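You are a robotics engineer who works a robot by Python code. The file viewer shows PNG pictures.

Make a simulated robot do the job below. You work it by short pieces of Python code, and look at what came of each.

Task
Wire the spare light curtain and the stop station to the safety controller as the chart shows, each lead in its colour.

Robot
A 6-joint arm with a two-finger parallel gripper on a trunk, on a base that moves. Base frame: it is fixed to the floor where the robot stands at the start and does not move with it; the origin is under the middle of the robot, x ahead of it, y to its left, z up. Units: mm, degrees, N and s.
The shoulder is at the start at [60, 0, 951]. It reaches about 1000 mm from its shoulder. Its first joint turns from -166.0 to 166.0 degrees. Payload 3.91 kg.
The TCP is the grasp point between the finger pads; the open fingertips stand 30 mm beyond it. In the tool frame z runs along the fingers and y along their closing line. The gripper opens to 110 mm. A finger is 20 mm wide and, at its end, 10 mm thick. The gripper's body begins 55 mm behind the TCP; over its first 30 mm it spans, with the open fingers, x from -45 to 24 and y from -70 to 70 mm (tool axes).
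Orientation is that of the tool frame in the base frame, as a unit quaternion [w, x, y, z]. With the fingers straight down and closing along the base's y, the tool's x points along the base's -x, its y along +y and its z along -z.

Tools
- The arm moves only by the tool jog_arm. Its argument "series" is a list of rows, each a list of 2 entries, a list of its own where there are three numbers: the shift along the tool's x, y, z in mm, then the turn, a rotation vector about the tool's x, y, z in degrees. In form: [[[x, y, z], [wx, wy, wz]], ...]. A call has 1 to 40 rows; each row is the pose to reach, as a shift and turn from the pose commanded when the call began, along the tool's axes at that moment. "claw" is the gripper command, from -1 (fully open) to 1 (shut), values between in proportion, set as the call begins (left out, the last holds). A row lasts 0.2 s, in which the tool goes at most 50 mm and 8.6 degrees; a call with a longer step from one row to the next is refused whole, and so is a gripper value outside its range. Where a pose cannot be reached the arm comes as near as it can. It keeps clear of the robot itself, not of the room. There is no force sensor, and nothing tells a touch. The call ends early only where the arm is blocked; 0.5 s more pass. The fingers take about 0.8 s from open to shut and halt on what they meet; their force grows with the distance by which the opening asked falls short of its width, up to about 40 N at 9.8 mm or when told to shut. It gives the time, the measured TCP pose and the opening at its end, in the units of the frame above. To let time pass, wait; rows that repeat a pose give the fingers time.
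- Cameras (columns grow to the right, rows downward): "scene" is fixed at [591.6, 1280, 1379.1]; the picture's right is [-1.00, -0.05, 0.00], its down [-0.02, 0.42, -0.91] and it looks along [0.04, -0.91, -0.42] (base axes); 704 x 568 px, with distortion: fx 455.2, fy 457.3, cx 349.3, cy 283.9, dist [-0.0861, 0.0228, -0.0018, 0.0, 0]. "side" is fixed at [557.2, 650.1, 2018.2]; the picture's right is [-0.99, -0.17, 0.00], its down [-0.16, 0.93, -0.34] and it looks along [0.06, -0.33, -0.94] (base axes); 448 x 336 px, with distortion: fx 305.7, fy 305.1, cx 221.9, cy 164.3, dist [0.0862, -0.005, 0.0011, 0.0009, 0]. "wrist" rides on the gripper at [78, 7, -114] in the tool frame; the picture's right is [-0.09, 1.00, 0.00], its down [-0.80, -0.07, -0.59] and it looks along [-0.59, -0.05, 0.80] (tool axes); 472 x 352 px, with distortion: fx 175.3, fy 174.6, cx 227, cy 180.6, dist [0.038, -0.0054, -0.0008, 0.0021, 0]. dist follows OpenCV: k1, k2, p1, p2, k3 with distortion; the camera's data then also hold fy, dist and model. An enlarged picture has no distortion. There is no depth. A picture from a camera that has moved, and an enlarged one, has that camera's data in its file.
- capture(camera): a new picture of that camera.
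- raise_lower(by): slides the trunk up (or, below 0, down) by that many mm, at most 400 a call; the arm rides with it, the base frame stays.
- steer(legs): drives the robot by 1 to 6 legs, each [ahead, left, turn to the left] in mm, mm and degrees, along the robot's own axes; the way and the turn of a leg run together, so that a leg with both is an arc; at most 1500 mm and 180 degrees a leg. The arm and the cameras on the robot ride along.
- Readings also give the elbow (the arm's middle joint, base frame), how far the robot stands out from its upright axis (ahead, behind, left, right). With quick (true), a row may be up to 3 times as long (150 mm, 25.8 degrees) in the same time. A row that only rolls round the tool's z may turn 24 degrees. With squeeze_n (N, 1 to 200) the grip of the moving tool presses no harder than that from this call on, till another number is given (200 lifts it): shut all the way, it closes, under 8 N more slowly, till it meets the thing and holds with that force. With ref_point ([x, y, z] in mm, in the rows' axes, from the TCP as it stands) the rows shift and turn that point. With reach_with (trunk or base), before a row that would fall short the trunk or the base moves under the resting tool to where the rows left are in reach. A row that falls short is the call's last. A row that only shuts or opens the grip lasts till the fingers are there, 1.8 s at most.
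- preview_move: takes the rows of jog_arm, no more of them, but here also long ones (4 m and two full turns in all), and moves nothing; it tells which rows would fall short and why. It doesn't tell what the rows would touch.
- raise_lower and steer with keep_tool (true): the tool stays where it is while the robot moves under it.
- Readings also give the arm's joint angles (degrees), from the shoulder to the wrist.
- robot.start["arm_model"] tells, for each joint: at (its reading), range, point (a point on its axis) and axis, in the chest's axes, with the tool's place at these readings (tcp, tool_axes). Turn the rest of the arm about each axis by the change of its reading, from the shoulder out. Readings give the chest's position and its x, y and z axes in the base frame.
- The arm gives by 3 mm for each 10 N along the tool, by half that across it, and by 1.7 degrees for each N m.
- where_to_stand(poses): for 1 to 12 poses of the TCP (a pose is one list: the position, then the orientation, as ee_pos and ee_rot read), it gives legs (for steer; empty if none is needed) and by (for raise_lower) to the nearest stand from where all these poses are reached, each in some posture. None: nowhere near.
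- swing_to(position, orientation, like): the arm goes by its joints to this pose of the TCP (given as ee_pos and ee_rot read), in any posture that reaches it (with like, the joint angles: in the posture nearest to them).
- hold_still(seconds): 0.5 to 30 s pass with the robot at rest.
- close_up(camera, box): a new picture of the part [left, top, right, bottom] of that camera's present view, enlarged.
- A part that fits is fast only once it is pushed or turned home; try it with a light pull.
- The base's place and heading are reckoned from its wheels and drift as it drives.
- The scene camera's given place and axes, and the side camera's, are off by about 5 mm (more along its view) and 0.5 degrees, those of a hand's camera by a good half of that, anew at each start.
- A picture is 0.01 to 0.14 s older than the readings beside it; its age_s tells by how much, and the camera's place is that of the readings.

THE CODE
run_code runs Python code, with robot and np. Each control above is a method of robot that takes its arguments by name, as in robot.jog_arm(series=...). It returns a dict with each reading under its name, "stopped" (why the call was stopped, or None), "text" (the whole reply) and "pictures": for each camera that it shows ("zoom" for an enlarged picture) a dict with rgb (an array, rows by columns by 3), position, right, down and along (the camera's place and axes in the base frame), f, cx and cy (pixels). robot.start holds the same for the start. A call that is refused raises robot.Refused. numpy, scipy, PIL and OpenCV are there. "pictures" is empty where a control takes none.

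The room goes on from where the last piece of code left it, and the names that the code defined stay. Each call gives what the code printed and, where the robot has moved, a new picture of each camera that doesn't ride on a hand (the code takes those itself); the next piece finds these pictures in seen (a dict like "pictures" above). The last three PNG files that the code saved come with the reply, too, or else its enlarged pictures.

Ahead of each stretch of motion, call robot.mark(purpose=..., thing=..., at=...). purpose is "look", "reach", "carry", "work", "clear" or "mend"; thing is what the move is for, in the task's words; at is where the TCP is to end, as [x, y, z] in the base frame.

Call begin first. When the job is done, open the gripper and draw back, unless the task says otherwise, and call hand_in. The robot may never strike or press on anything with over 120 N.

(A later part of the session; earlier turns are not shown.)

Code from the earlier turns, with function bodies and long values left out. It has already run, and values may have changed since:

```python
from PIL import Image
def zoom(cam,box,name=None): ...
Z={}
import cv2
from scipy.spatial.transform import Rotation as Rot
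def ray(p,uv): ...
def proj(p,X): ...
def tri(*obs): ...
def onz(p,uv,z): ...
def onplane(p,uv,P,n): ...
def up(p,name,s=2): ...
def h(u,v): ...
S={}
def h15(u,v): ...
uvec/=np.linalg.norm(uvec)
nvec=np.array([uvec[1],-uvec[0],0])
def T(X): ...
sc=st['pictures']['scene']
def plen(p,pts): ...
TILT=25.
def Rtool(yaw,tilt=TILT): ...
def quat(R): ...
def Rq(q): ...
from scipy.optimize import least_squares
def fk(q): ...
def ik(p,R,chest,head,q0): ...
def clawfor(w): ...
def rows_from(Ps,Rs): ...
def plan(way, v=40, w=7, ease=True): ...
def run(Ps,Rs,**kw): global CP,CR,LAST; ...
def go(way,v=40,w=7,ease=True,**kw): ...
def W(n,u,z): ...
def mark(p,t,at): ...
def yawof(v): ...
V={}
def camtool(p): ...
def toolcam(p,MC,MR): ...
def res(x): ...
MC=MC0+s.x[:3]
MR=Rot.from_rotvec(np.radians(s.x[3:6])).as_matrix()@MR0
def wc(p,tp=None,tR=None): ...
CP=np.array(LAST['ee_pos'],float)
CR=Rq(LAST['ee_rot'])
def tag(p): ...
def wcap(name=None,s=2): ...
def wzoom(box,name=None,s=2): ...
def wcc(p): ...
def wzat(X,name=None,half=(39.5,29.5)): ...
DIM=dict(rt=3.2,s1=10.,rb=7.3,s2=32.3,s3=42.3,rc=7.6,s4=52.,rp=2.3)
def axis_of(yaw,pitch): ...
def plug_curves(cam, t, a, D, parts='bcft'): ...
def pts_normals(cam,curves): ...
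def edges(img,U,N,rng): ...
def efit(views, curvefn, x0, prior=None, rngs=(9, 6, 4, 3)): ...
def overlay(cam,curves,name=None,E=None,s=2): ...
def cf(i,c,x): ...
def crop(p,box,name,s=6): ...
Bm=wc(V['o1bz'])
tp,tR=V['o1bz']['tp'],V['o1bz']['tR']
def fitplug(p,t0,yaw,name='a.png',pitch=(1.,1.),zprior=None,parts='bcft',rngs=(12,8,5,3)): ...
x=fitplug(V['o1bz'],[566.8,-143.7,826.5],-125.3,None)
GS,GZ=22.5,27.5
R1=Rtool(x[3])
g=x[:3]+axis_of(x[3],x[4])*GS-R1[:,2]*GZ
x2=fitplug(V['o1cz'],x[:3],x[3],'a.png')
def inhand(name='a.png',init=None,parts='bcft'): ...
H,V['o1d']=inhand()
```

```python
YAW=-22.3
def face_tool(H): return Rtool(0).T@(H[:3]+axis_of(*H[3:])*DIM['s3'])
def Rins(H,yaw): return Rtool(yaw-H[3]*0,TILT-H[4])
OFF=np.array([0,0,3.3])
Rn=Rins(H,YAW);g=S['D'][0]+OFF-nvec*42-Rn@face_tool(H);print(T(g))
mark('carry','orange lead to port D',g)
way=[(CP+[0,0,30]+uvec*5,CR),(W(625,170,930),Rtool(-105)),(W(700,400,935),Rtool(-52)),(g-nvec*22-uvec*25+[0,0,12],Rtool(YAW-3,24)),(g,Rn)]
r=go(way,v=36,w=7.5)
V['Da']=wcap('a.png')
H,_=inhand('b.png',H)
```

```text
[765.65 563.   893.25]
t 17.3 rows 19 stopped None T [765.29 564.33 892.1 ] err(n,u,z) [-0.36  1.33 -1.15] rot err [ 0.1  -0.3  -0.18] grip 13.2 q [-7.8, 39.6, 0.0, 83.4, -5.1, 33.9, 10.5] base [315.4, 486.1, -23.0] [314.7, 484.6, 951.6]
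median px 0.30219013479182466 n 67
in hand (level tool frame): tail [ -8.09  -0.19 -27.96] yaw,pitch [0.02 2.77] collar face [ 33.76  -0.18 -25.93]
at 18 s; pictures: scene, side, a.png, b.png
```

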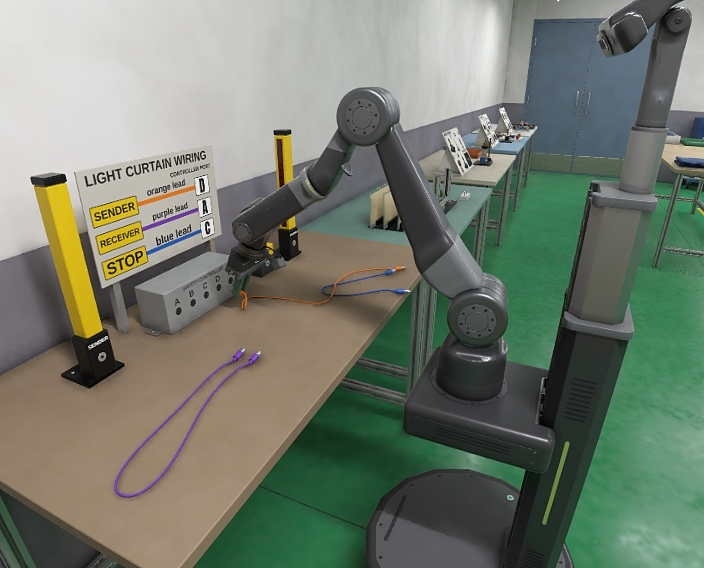

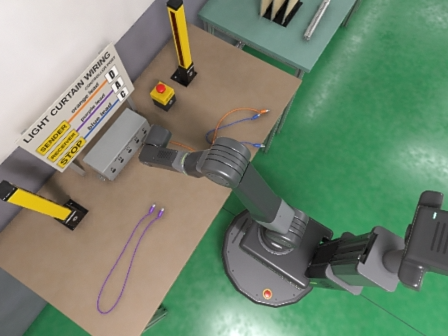

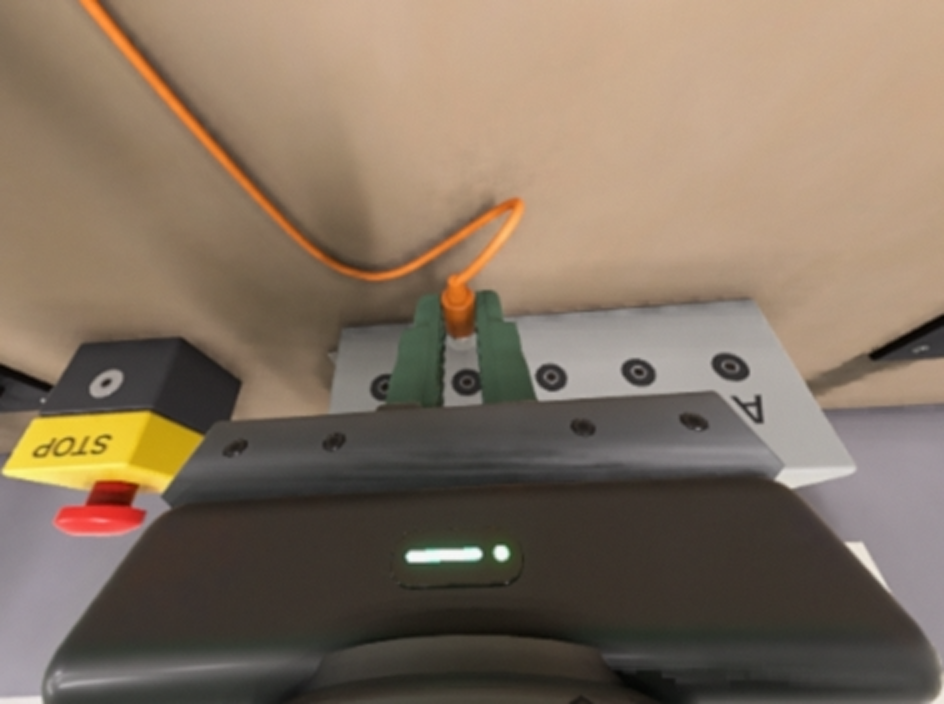

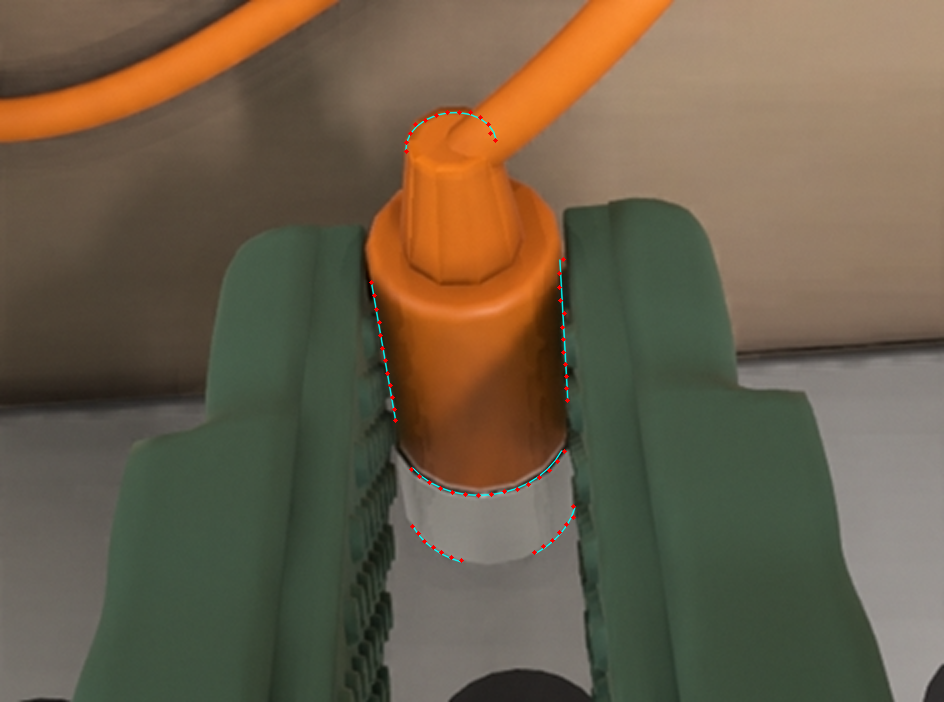

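```python
V['Da1']=wzoom([175,160,254,219],None);V['Da2']=wzoom([260,155,339,214],None);V['Da3']=wzoom([325,155,404,214],None);V['Da4']=wzoom([15,160,94,219],None)
Image.fromarray(np.vstack([np.hstack([V['Da1']['rgb'],V['Da2']['rgb']]),np.hstack([V['Da3']['rgb'],V['Da4']['rgb']])])).save('a.png')
Z['d7']=zoom('side',[195,90,295,165]);up(Z['d7'],'b.png')
Z['s7']=zoom('scene',[305,235,425,330]);up(Z['s7'],'c.png',1.5)
```

```text
at 18 s; pictures: a.png, b.png, c.png
```

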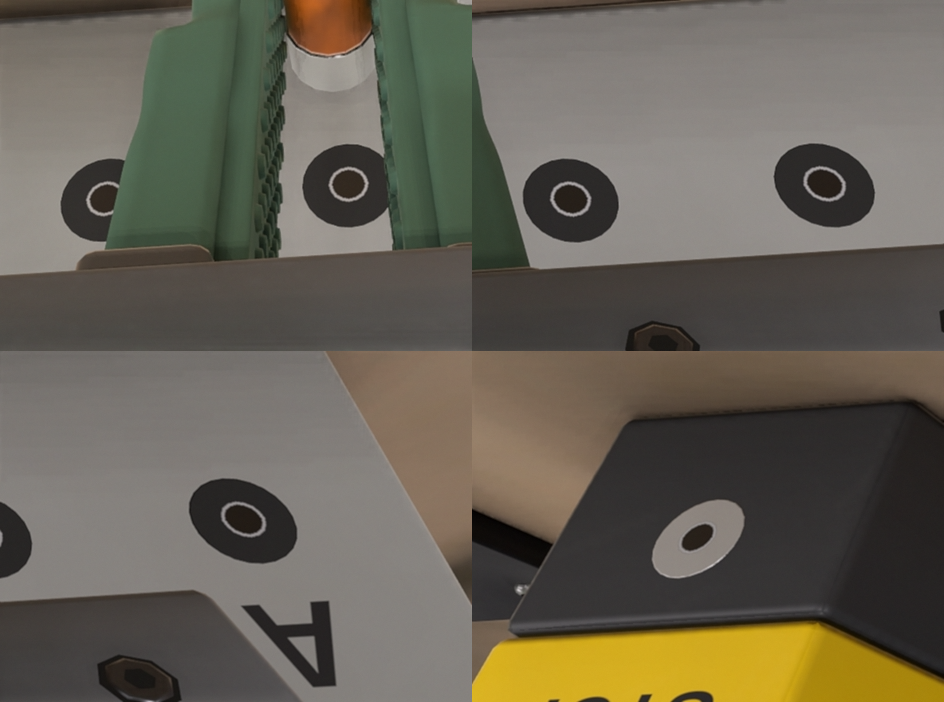

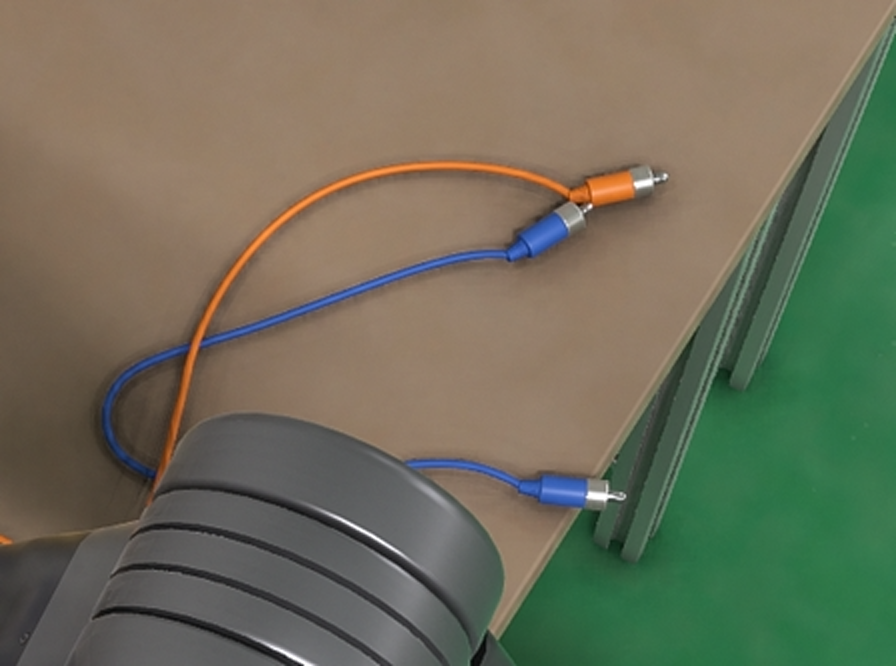

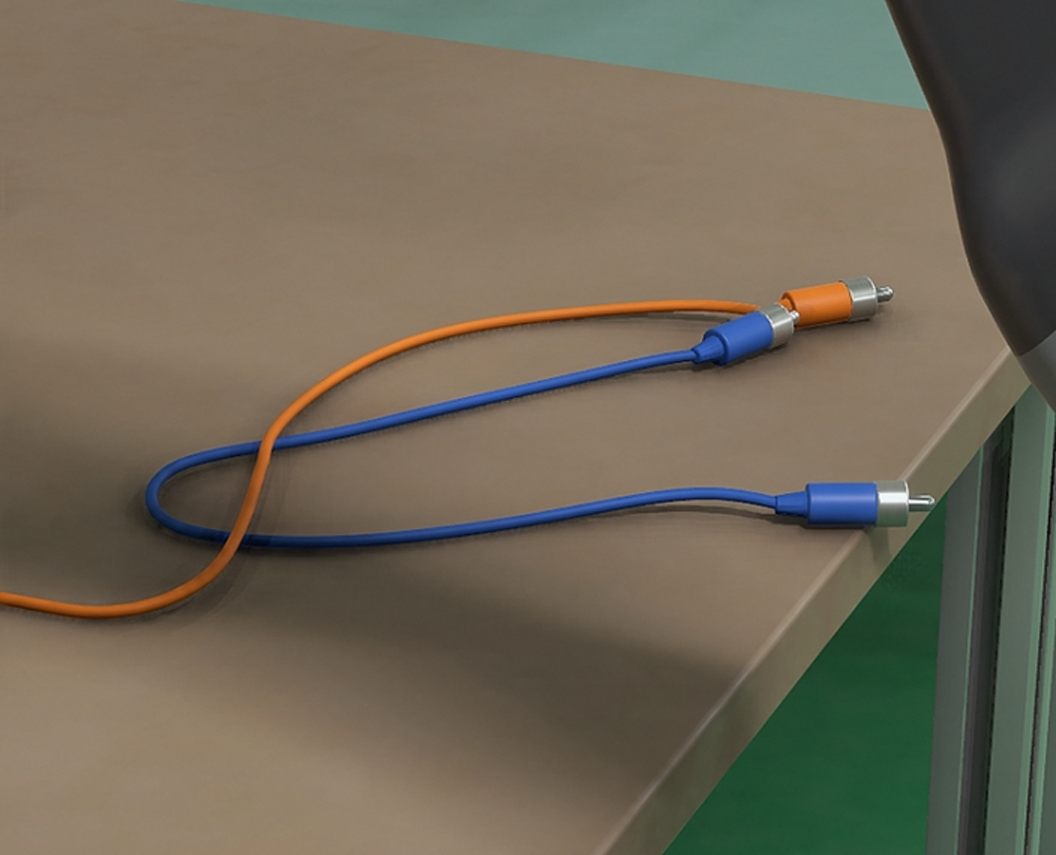

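```python
def ring(c,yaw,r,a0=0,a1=360,n=24):
    y=np.radians(yaw);u_=np.array([-np.sin(y),np.cos(y),0]);ang=np.radians(np.linspace(a0,a1,n))
    return c+r*(np.outer(np.cos(ang),u_)+np.outer(np.sin(ang),[0,0,1]))
views=[wcc(V[k]) for k in['Da1','Da2','Da3']]
obs=[(0,(348.5,184.5),0),(1,(571-472,199.5),1),(1,(824.5-472,185),2),(2,(243.5,520-351),3)]
def port(x,k): y=np.radians(x[3]);return x[:3]+k*np.array([-50*np.sin(y),50*np.cos(y),x[4]])
s=least_squares(lambda x:np.r_[np.concatenate([proj(views[i],port(x,k))-uv for i,uv,k in obs])/.5,x[4]/.3],[*S['D'][0],YAW,0]);print(s.x,T(s.x[:3]),s.fun)
def cf(i,c,x):
    if i==0: return [ring(port(x,0),x[3],x[5],60,300),ring(port(x,-1),x[3],x[5],100,260,12)]
    return [ring(port(x,k),x[3],x[5]) for k in ([1,2] if i==1 else [3])]
xs,ob=efit(views,cf,[*s.x,9],prior=lambda x:np.r_[x[4]/.3],rngs=(6,4,3));print(xs,T(xs[:3]))
Image.fromarray(np.hstack([overlay(views[i],cf(i,views[i],xs),None,ob[i][0],1) for i in range(3)])).save('a.png')
H=np.array([-10.6,-0.3,-25.9,0.2,1.5]);F=CP+CR@face_tool(H);print('collar face',T(F),'to socket',T(xs[:3]-F))
print('stop',T(onplane(wcc(V['Da4']),(697.5-472,537-351),xs[:3],axis_of(xs[3],0))))
Z['s8']=zoom('scene',[195,255,275,320]);up(Z['s8'],'b.png',1.5)
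```

```text
[989.56 202.68 870.59 -23.24   0.26] [838.63 563.04 870.59] [-0.    0.22 -0.22  0.2   0.45 -0.79 -0.23  0.37  0.87]
median px 0.018876681145074566 n 109
[990.08 202.42 870.21 -23.07   0.31   9.45] [839.21 563.   870.21]
collar face [796.   562.85 867.31] to socket [43.2   0.15  2.9 ]
stop [836.1  332.65 853.68]
at 18 s; pictures: a.png, b.png
```

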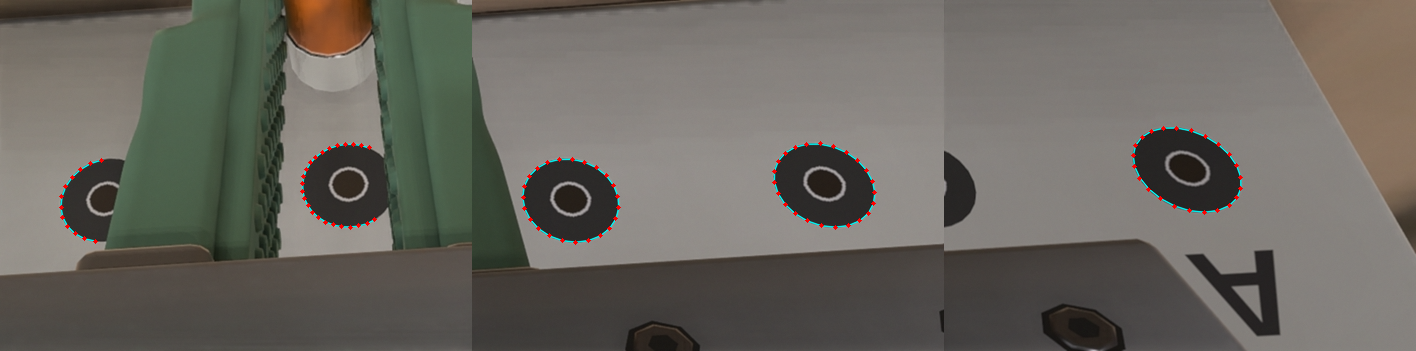

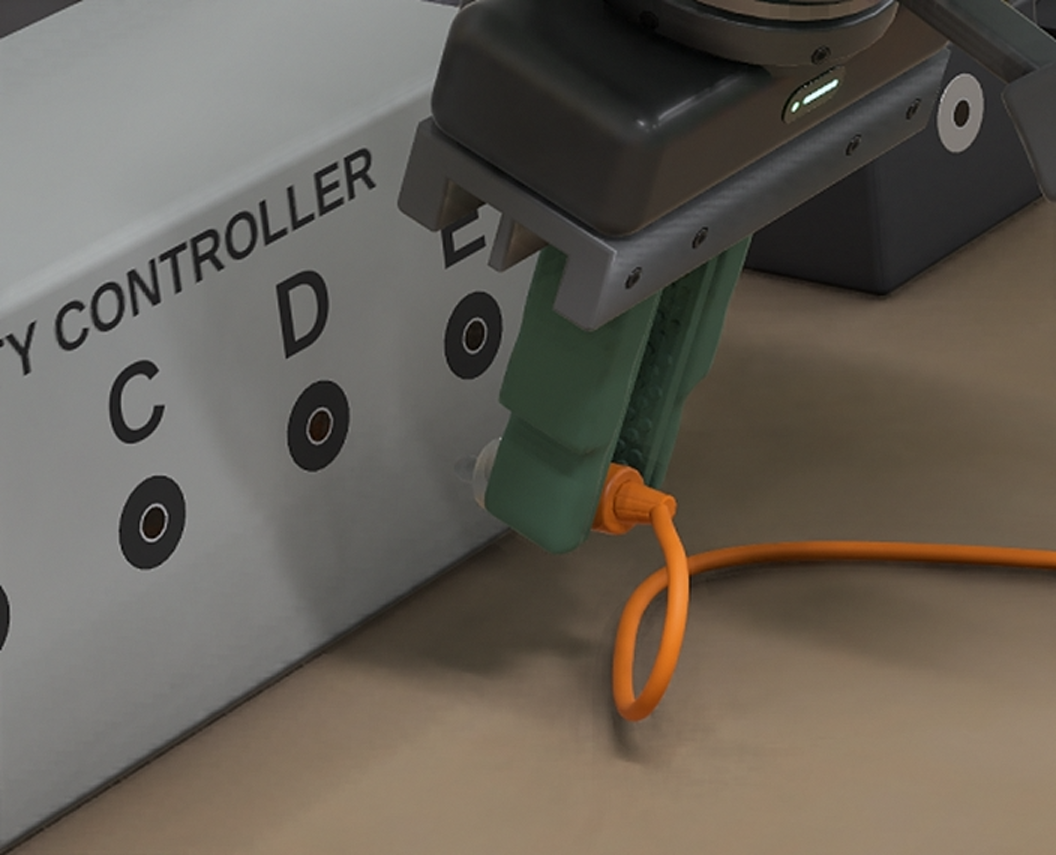

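```python
def pose_at(c,yaw,gap,H):
    Rn=Rins(H,yaw);return c-axis_of(yaw,0)*gap-Rn@face_tool(H),Rn
g,Rn=pose_at(xs[:3],xs[3],14,H)
mark('carry','orange lead to port D',g)
r=go([(g,Rn)],v=16)
def fitctrl(x0,k0,ks,name='a.png',arcs={}):
    # x0: pose of the port that is aimed at; ks: offsets of the ports seen
    views=[wzat(port(x0,k)) for k in ks];views=[wcc(v) for v in views]
    cf=lambda i,c,x:[ring(port(x,ks[i]),x[3],9.45,*arcs.get(ks[i],(0,360)))]
    x,ob=efit(views,cf,x0[:5],prior=lambda x:np.r_[(x[4]-.3)/.3],rngs=(14,8,4,3))
    if name: Image.fromarray(np.hstack([overlay(views[i],cf(i,views[i],x),None,ob[i][0],1)[:,86:386] for i in range(len(ks))])).save(name)
    return x
xs2=fitctrl(xs,0,[0,1,2,3],arcs={0:(50,130),1:(-90,90)});print(xs2,T(xs2[:3]))
F=CP+CR@face_tool(H);d=xs2[:3]-F;print('to socket',Rot.from_euler('z',-xs2[3],degrees=True).apply(d))
V['Db']=wzat(CP+CR@np.array([-8,0,GZ]),'b.png')
Z['s9']=zoom('scene',[195,260,255,310]);up(Z['s9'],'c.png',1.5)
```

```text
t 18.4 rows 2 stopped None T [794.44 566.78 893.9 ] err(n,u,z) [-0.15  3.02 -1.93] rot err [-0.16 -0.03 -0.31] grip 13.2 q [-7.7, 42.3, 0.0, 77.8, -4.8, 36.5, 10.5] base [315.4, 486.1, -23.0] [314.8, 484.5, 951.6]
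median px 0.012850200836118817 n 97
[989.18 201.16 870.57 -23.29   0.14] [838.85 561.49 870.57]
to socket [13.67 -1.46  0.36]
at 18 s; pictures: scene, side, a.png, b.png, c.png
```

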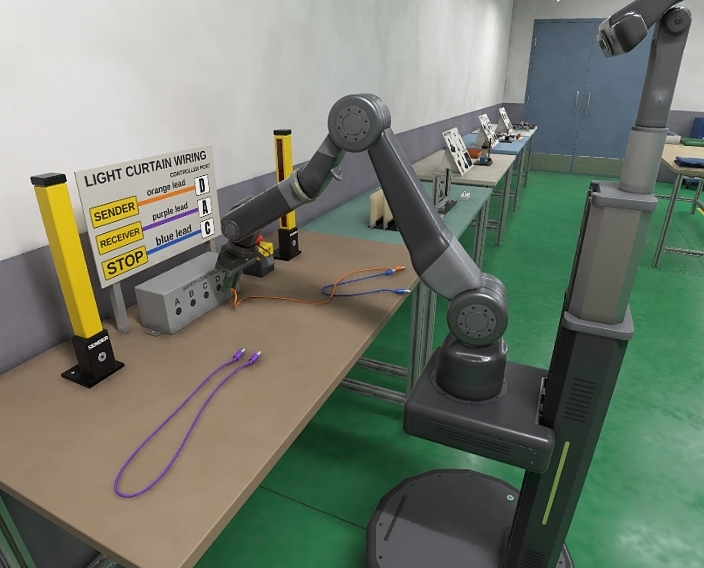

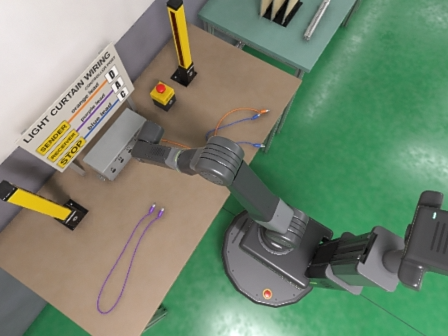

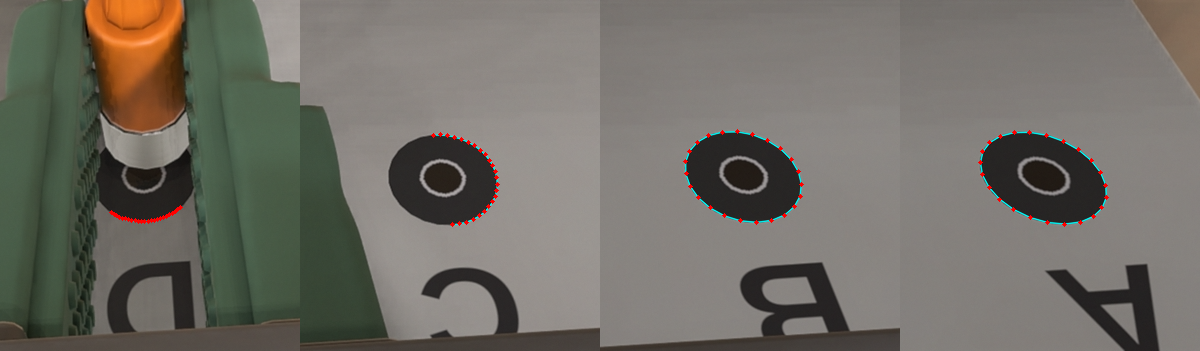

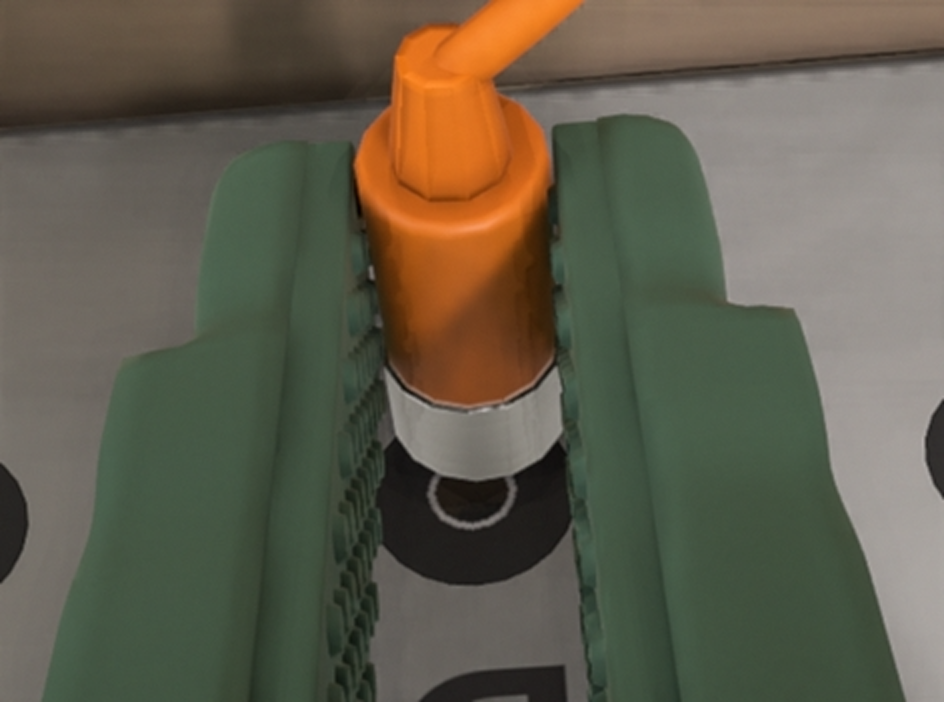

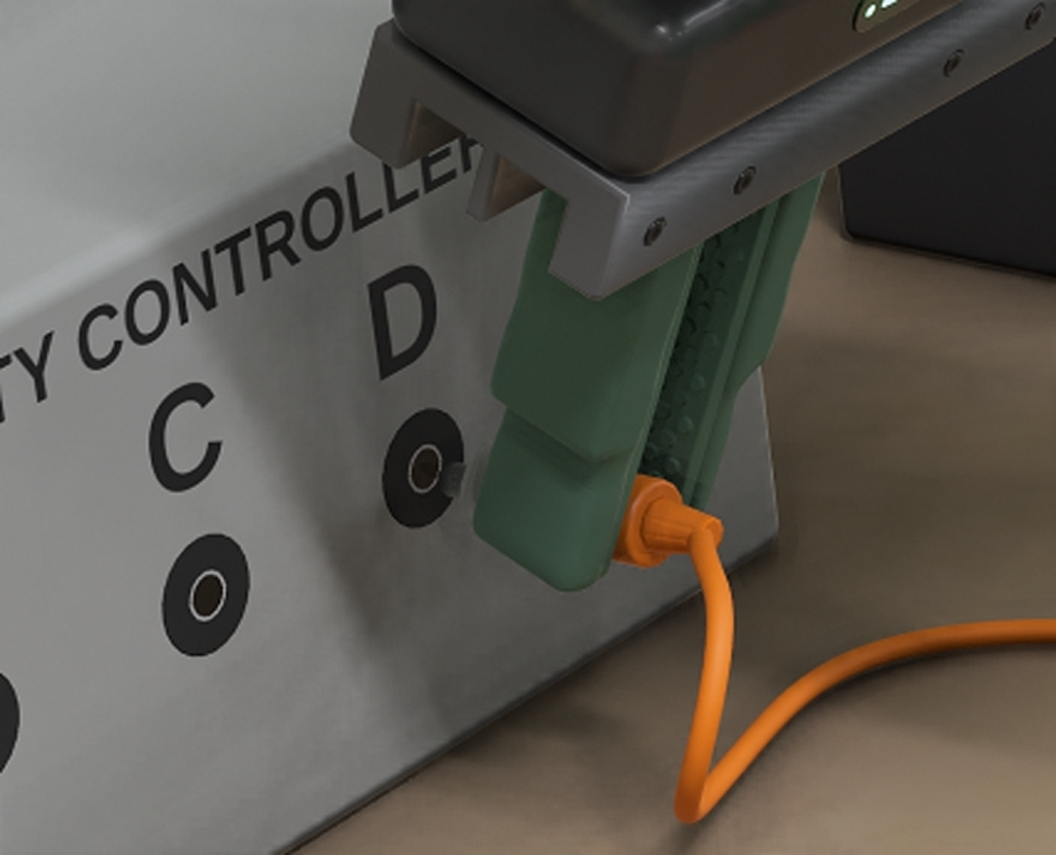

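```python
def plug_outline(cam,t,a,D=DIM):
    C=np.array(cam['position']);w=C-t;w=w-a*(w@a);e1=w/np.linalg.norm(w);e2=np.cross(a,e1)
    circ=lambda s,r:t+a*s+r*(np.outer(np.cos(np.linspace(0,2*np.pi,30)),e1)+np.outer(np.sin(np.linspace(0,2*np.pi,30)),e2))
    out=[circ(0,D['rt']),circ(D['s1']+.5,D['rb']),circ(D['s3'],D['rc'])]
    for sg in(1,-1): out.append(np.array([t+a*s+sg*e2*r for s,r in [(D['s3'],D['rp']),(D['s4']-2.3,D['rp']),(D['s4']-.7,D['rp']*.7),(D['s4'],0)]]))
    return out
def scenecheck(key,c,yaw,H,name='a.png',ringc=None,half=(22,14),rr=9.45,arc=(0,360)):
    u,v=proj(sc,S[key][0]);p=zoom('scene',[int(u-40),int(v-40),int(u+77),int(v+54)])
    ringc=c if ringc is None else ringc
    # shift the scene camera so that the seen ring matches
    def cam(x): q=dict(p);q['position']=p['position']+p['right']*x[0]+p['down']*x[1];return q
    o=S[key][0]-c;x0=[-o@p['right']+SCO[key][0],-o@p['down']+SCO[key][1]]
    x,ob=efit([p],lambda i,cc,x:[ring(ringc-p['right']*x[0]-p['down']*x[1],yaw,rr,*arc)],x0,rngs=(8,5,3))
    q=cam(x);Q=CR@Rtool(0).T;t=CP+Q@H[:3];a=Q@axis_of(*H[3:])
    im=overlay(q,plug_outline(q,t,a)+[ring(ringc,yaw,rr)],None,None,6);im0=overlay(q,[],None,None,6)
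    uu,vv=(proj(q,c)*6).astype(int);sl=np.s_[max(0,vv-200):vv+280,max(0,uu-250):uu+900]
    Image.fromarray(np.vstack([im[sl],im0[sl]])).save(name)
SCO={}
for k,p,uv in [('A','s_ctrl',(297,392)),('C','s_ctrl',(442,308)),('D','s_ctrl',(507.5,270)),('send','s_send',(373,309)),('stop','s_stop',(304.5,392)),('recv','s_stop',(482.5,257))]:
    o,d=ray(Z[p],uv);X=o+d*((S[k][0]-o)@d);e=S[k][0]-X;SCO[k]=[e@sc['right'],e@sc['down']]
scenecheck('D',xs2[:3],xs2[3],H,arc=(-100,100))
```

```text
median px 0.03154136596588615 n 24
at 18 s; pictures: a.png
```

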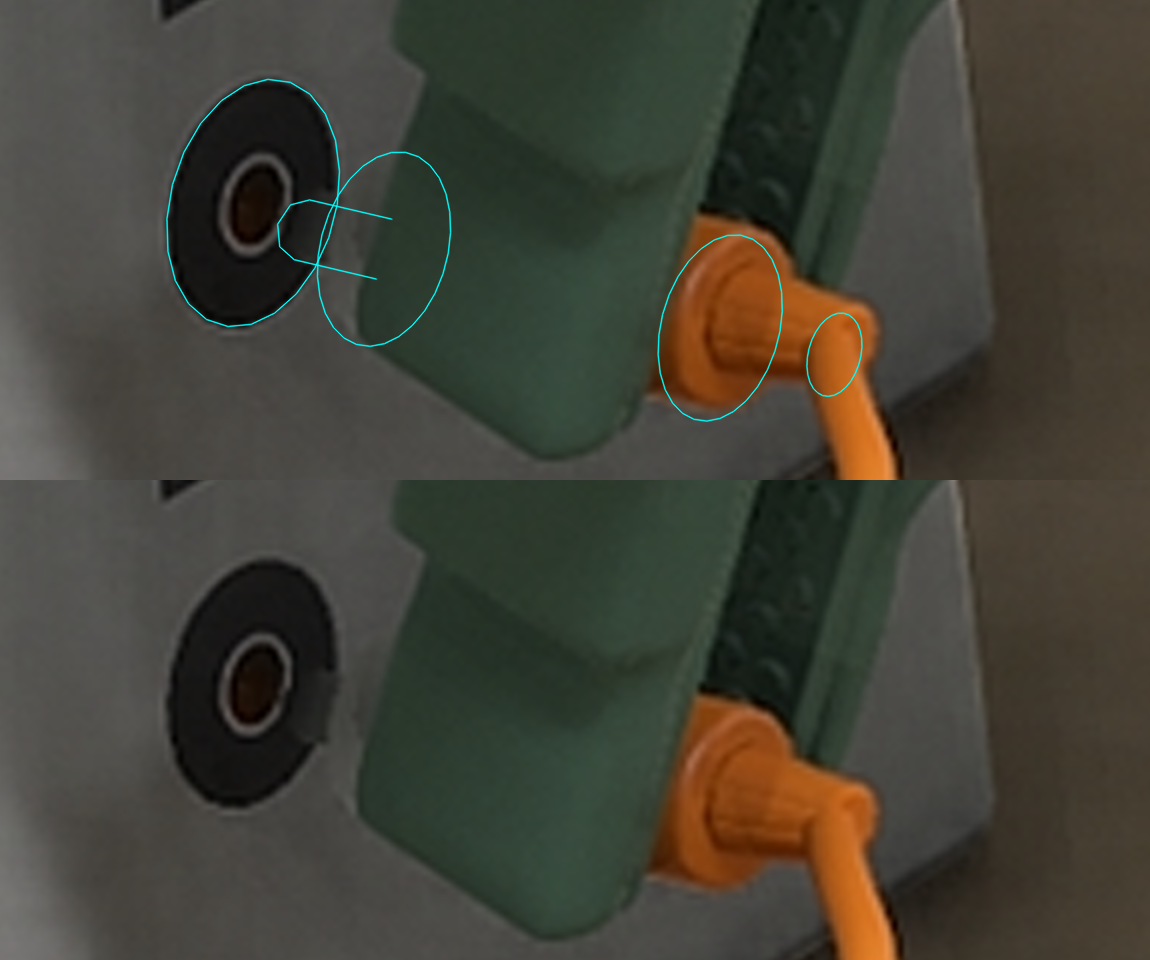

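```python
H=np.array([-11.8,-0.3,-24.85,0.2,1.0])
def gapnow(x,H):
    F=CP+CR@face_tool(H);d=Rot.from_euler('z',-x[3],degrees=True).apply(x[:3]-F);print('socket from collar face (ahead,left,up)',d);return d
d=gapnow(xs2,H);a=axis_of(xs2[3],0);Rz=Rot.from_euler('z',xs2[3],degrees=True)
p1=CP+Rz.apply([2,d[1],d[2]]);p2=p1+a*(d[0]-2-6)
mark('work','orange lead into port D',p2)
r=run([p1,p1+(p2-p1)*.3,p1+(p2-p1)*.65,p2],[CR]*4)
xs3=fitctrl(xs2,0,[1,2,3],name=None);print(xs3);gapnow(xs3,H)
V['Dc']=wzat(CP+CR@np.array([-8,0,GZ]),'b.png')
scenecheck('D',xs3[:3],xs3[3],H,ringc=port(xs3,0),arc=(-80,80))
```

```text
socket from collar face (ahead,left,up) [14.84 -1.45 -0.36]
t 19.5 rows 4 stopped None T [802.04 562.22 893.9 ] err(n,u,z) [-1.36  0.07 -1.57] rot err [-0.3   0.11 -0.53] grip 13.1 q [-7.3, 43.2, 0.0, 76.1, -4.0, 37.5, 9.2] base [315.4, 486.2, -23.0] [314.7, 485.1, 951.6]
median px 0.008664289091330137 n 73
[991.47 200.59 870.11 -23.53   0.05]
socket from collar face (ahead,left,up) [ 8.33  0.42 -0.47]
median px 0.011146520718492653 n 24
at 21 s; pictures: scene, side, b.png, a.png
```

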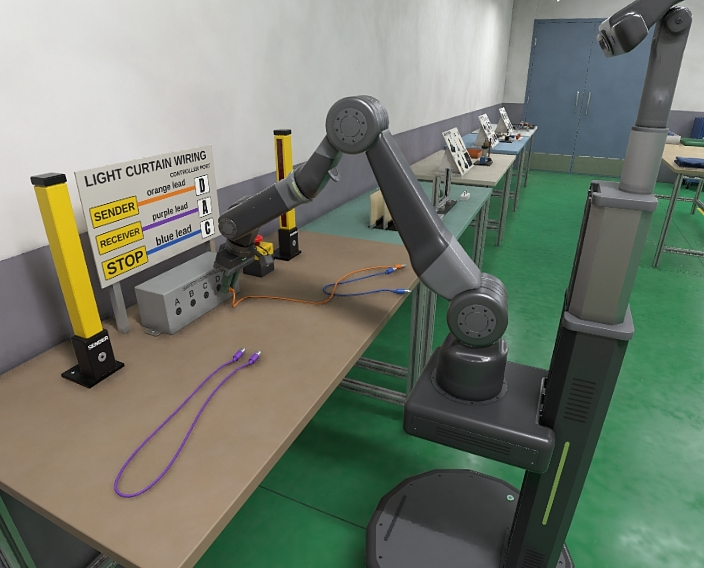

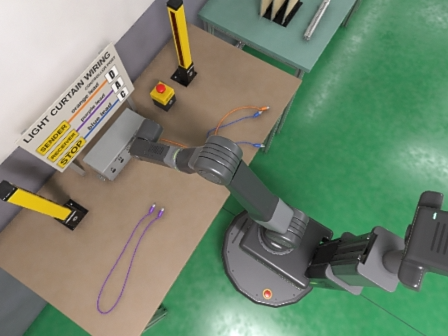

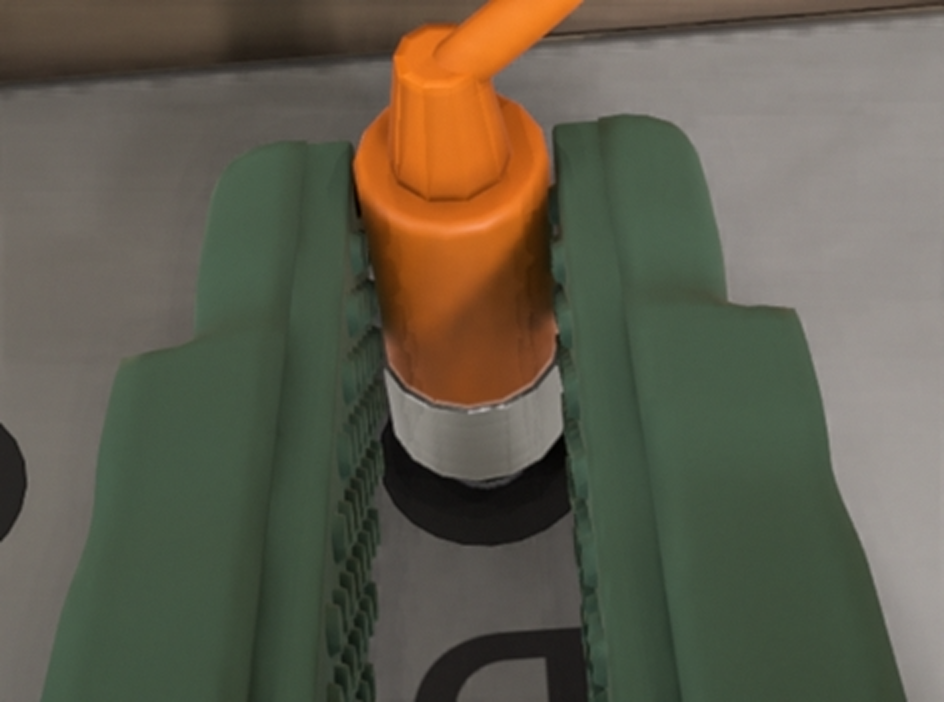

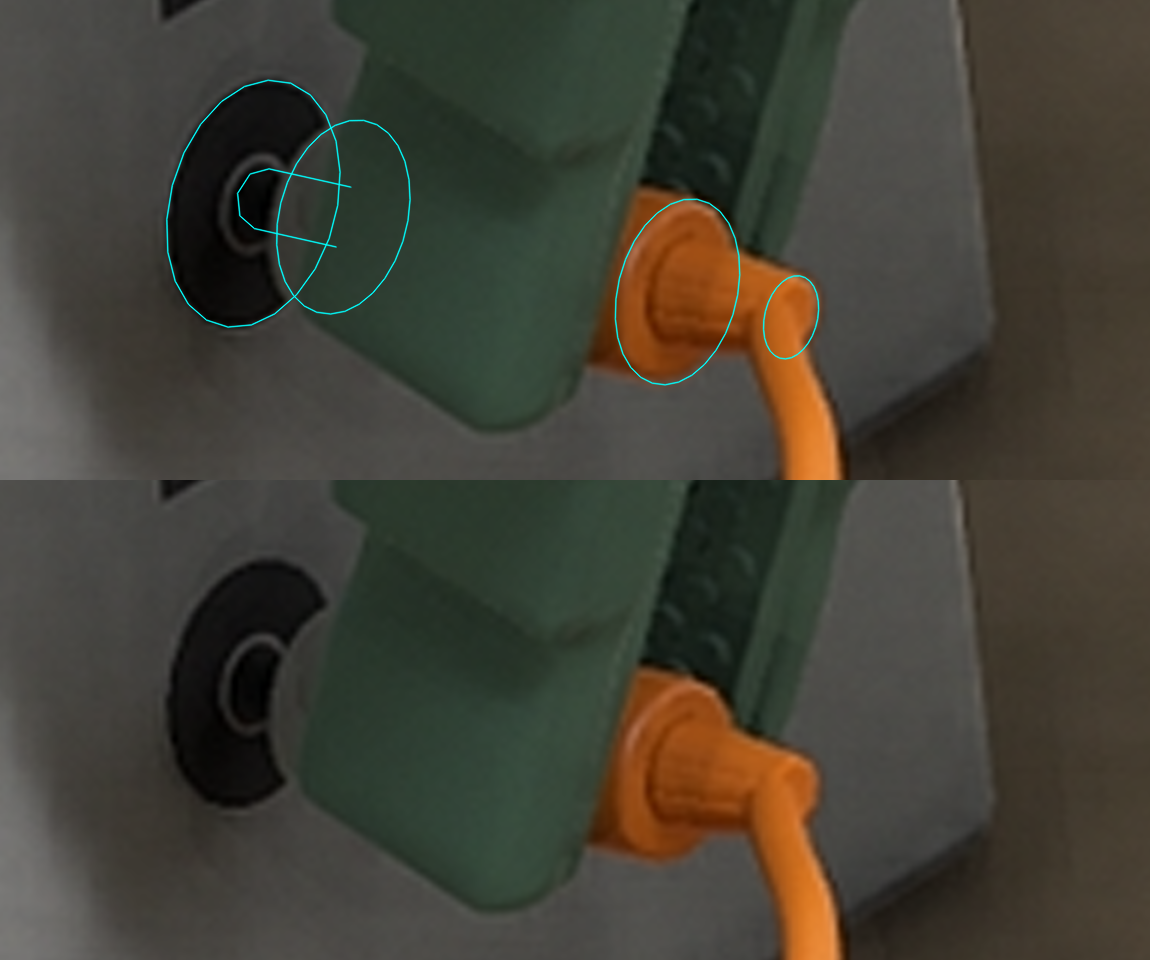

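```python
p1=CP+a*10.5+Rz.apply([0,0.2,-0.2])
mark('work','orange lead into port D',p1)
r=run([CP+(p1-CP)*k for k in (.35,.7,.9,1)],[CR]*4)
V['Dd']=wzat(CP+CR@np.array([-8,0,GZ]),'b.png')
xs4=fitctrl(xs3,0,[1,2,3],name=None);print(xs4);gapnow(xs4,H)
scenecheck('D',xs4[:3],xs4[3],H,ringc=port(xs4,1))
```

```text
t 21.9 rows 4 stopped None T [810.07 564.   895.1 ] err(n,u,z) [-3.84  1.83 -0.17] rot err [-0.2   0.32 -0.3 ] grip 13.1 q [-7.3, 44.2, 0.0, 74.2, -3.9, 38.7, 9.2] base [315.3, 486.2, -23.0] [314.2, 485.5, 951.5]
median px 0.02591078802441415 n 73
[994.24 199.49 869.82 -23.32   0.14]
socket from collar face (ahead,left,up) [ 0.81  0.26 -0.55]
median px 0.015286525785818551 n 24
at 22 s; pictures: scene, side, b.png, a.png
```

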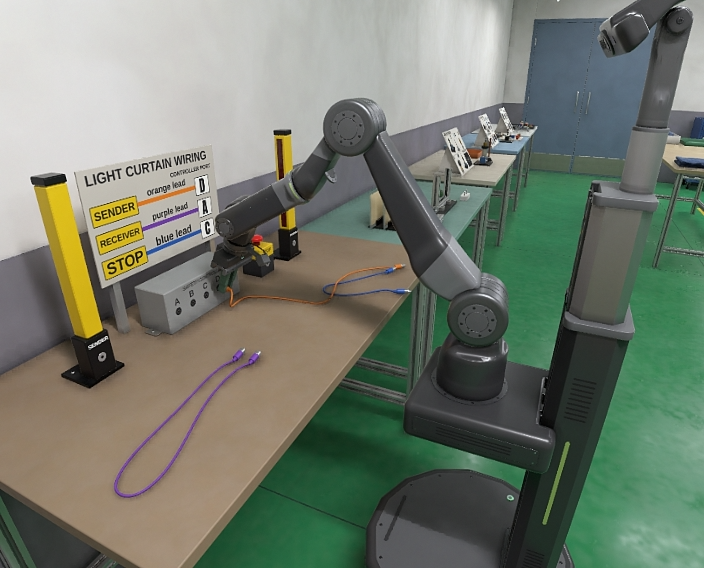

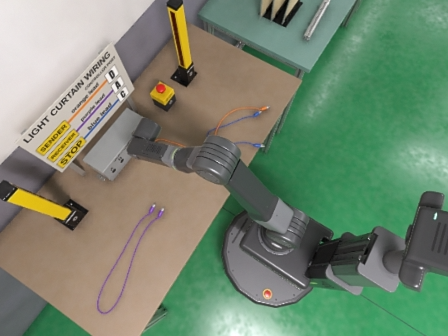

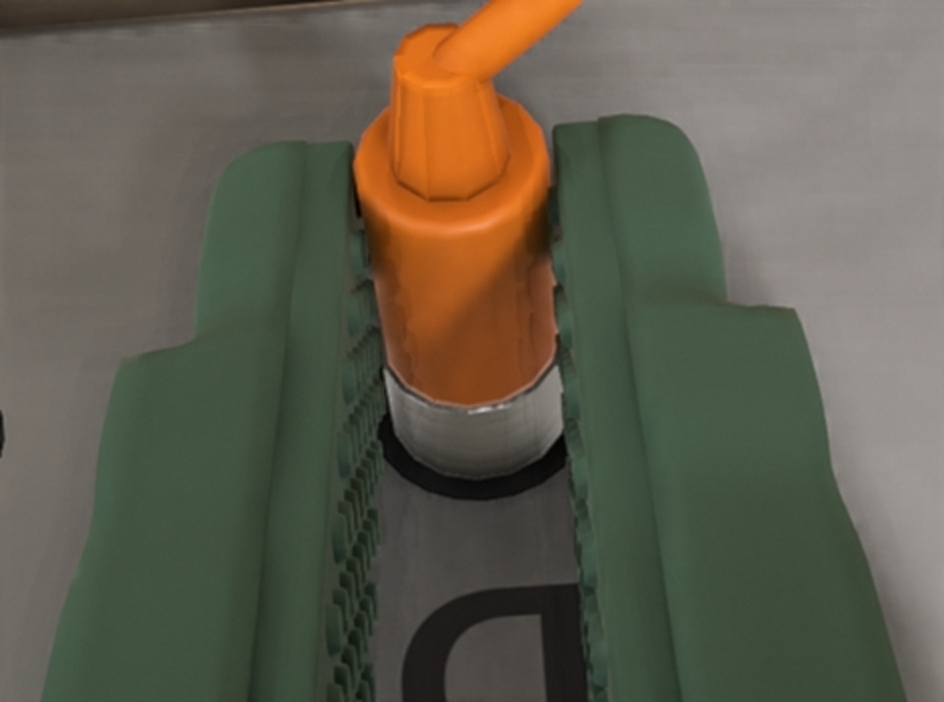

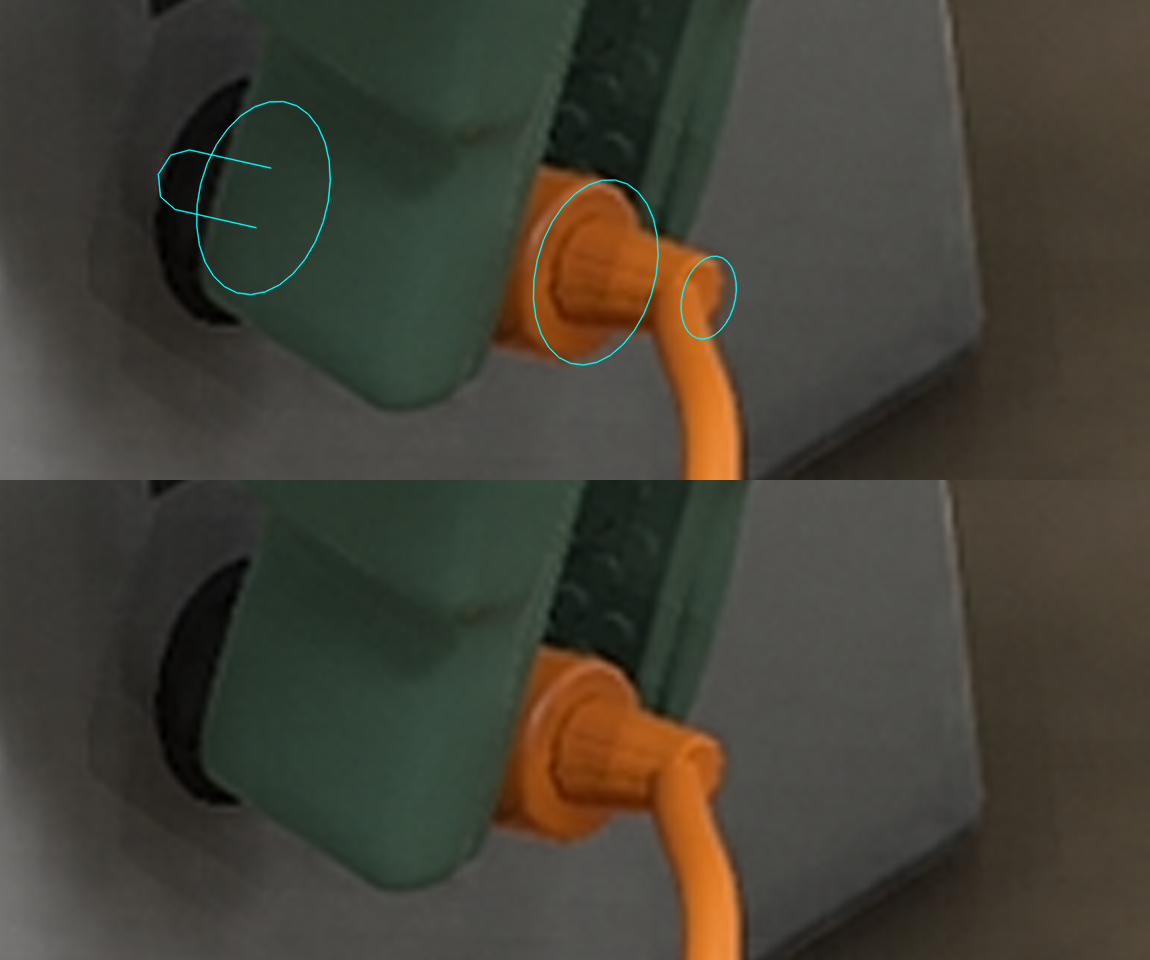

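```python
p1=CP-a*7.3
mark('work','orange lead in port D: light pull',p1)
r=run([CP+(p1-CP)*k for k in (.5,.85,1)],[CR]*3)
V['De']=wzat(CP+CR@np.array([-8,0,GZ]),'b.png')
xs5=fitctrl(xs4-np.r_[a*7,0,0],0,[1,2,3],name=None);print(xs5,T(xs5[:3]));gapnow(xs5,H)
Z['d8']=zoom('side',[215,95,289,160]);up(Z['d8'],'a.png')
Z['s10']=zoom('scene',[345,240,425,305]);up(Z['s10'],'c.png',1.5)
```

```text
t 22.7 rows 3 stopped None T [809.53 563.99 894.6 ] err(n,u,z) [ 2.92  1.7  -0.67] rot err [-0.31 -0.61 -0.48] grip 13.1 q [-7.3, 43.5, 0.0, 75.5, -4.3, 37.0, 9.6] base [315.7, 486.0, -23.0] [315.9, 485.0, 951.7]
median px 0.23122665134821876 n 73
[987.63 202.23 870.09 -23.48   0.07] [837.01 561.9  870.09]
socket from collar face (ahead,left,up) [ 0.95  0.18 -0.28]
at 23 s; pictures: scene, side, b.png, a.png, c.png
```

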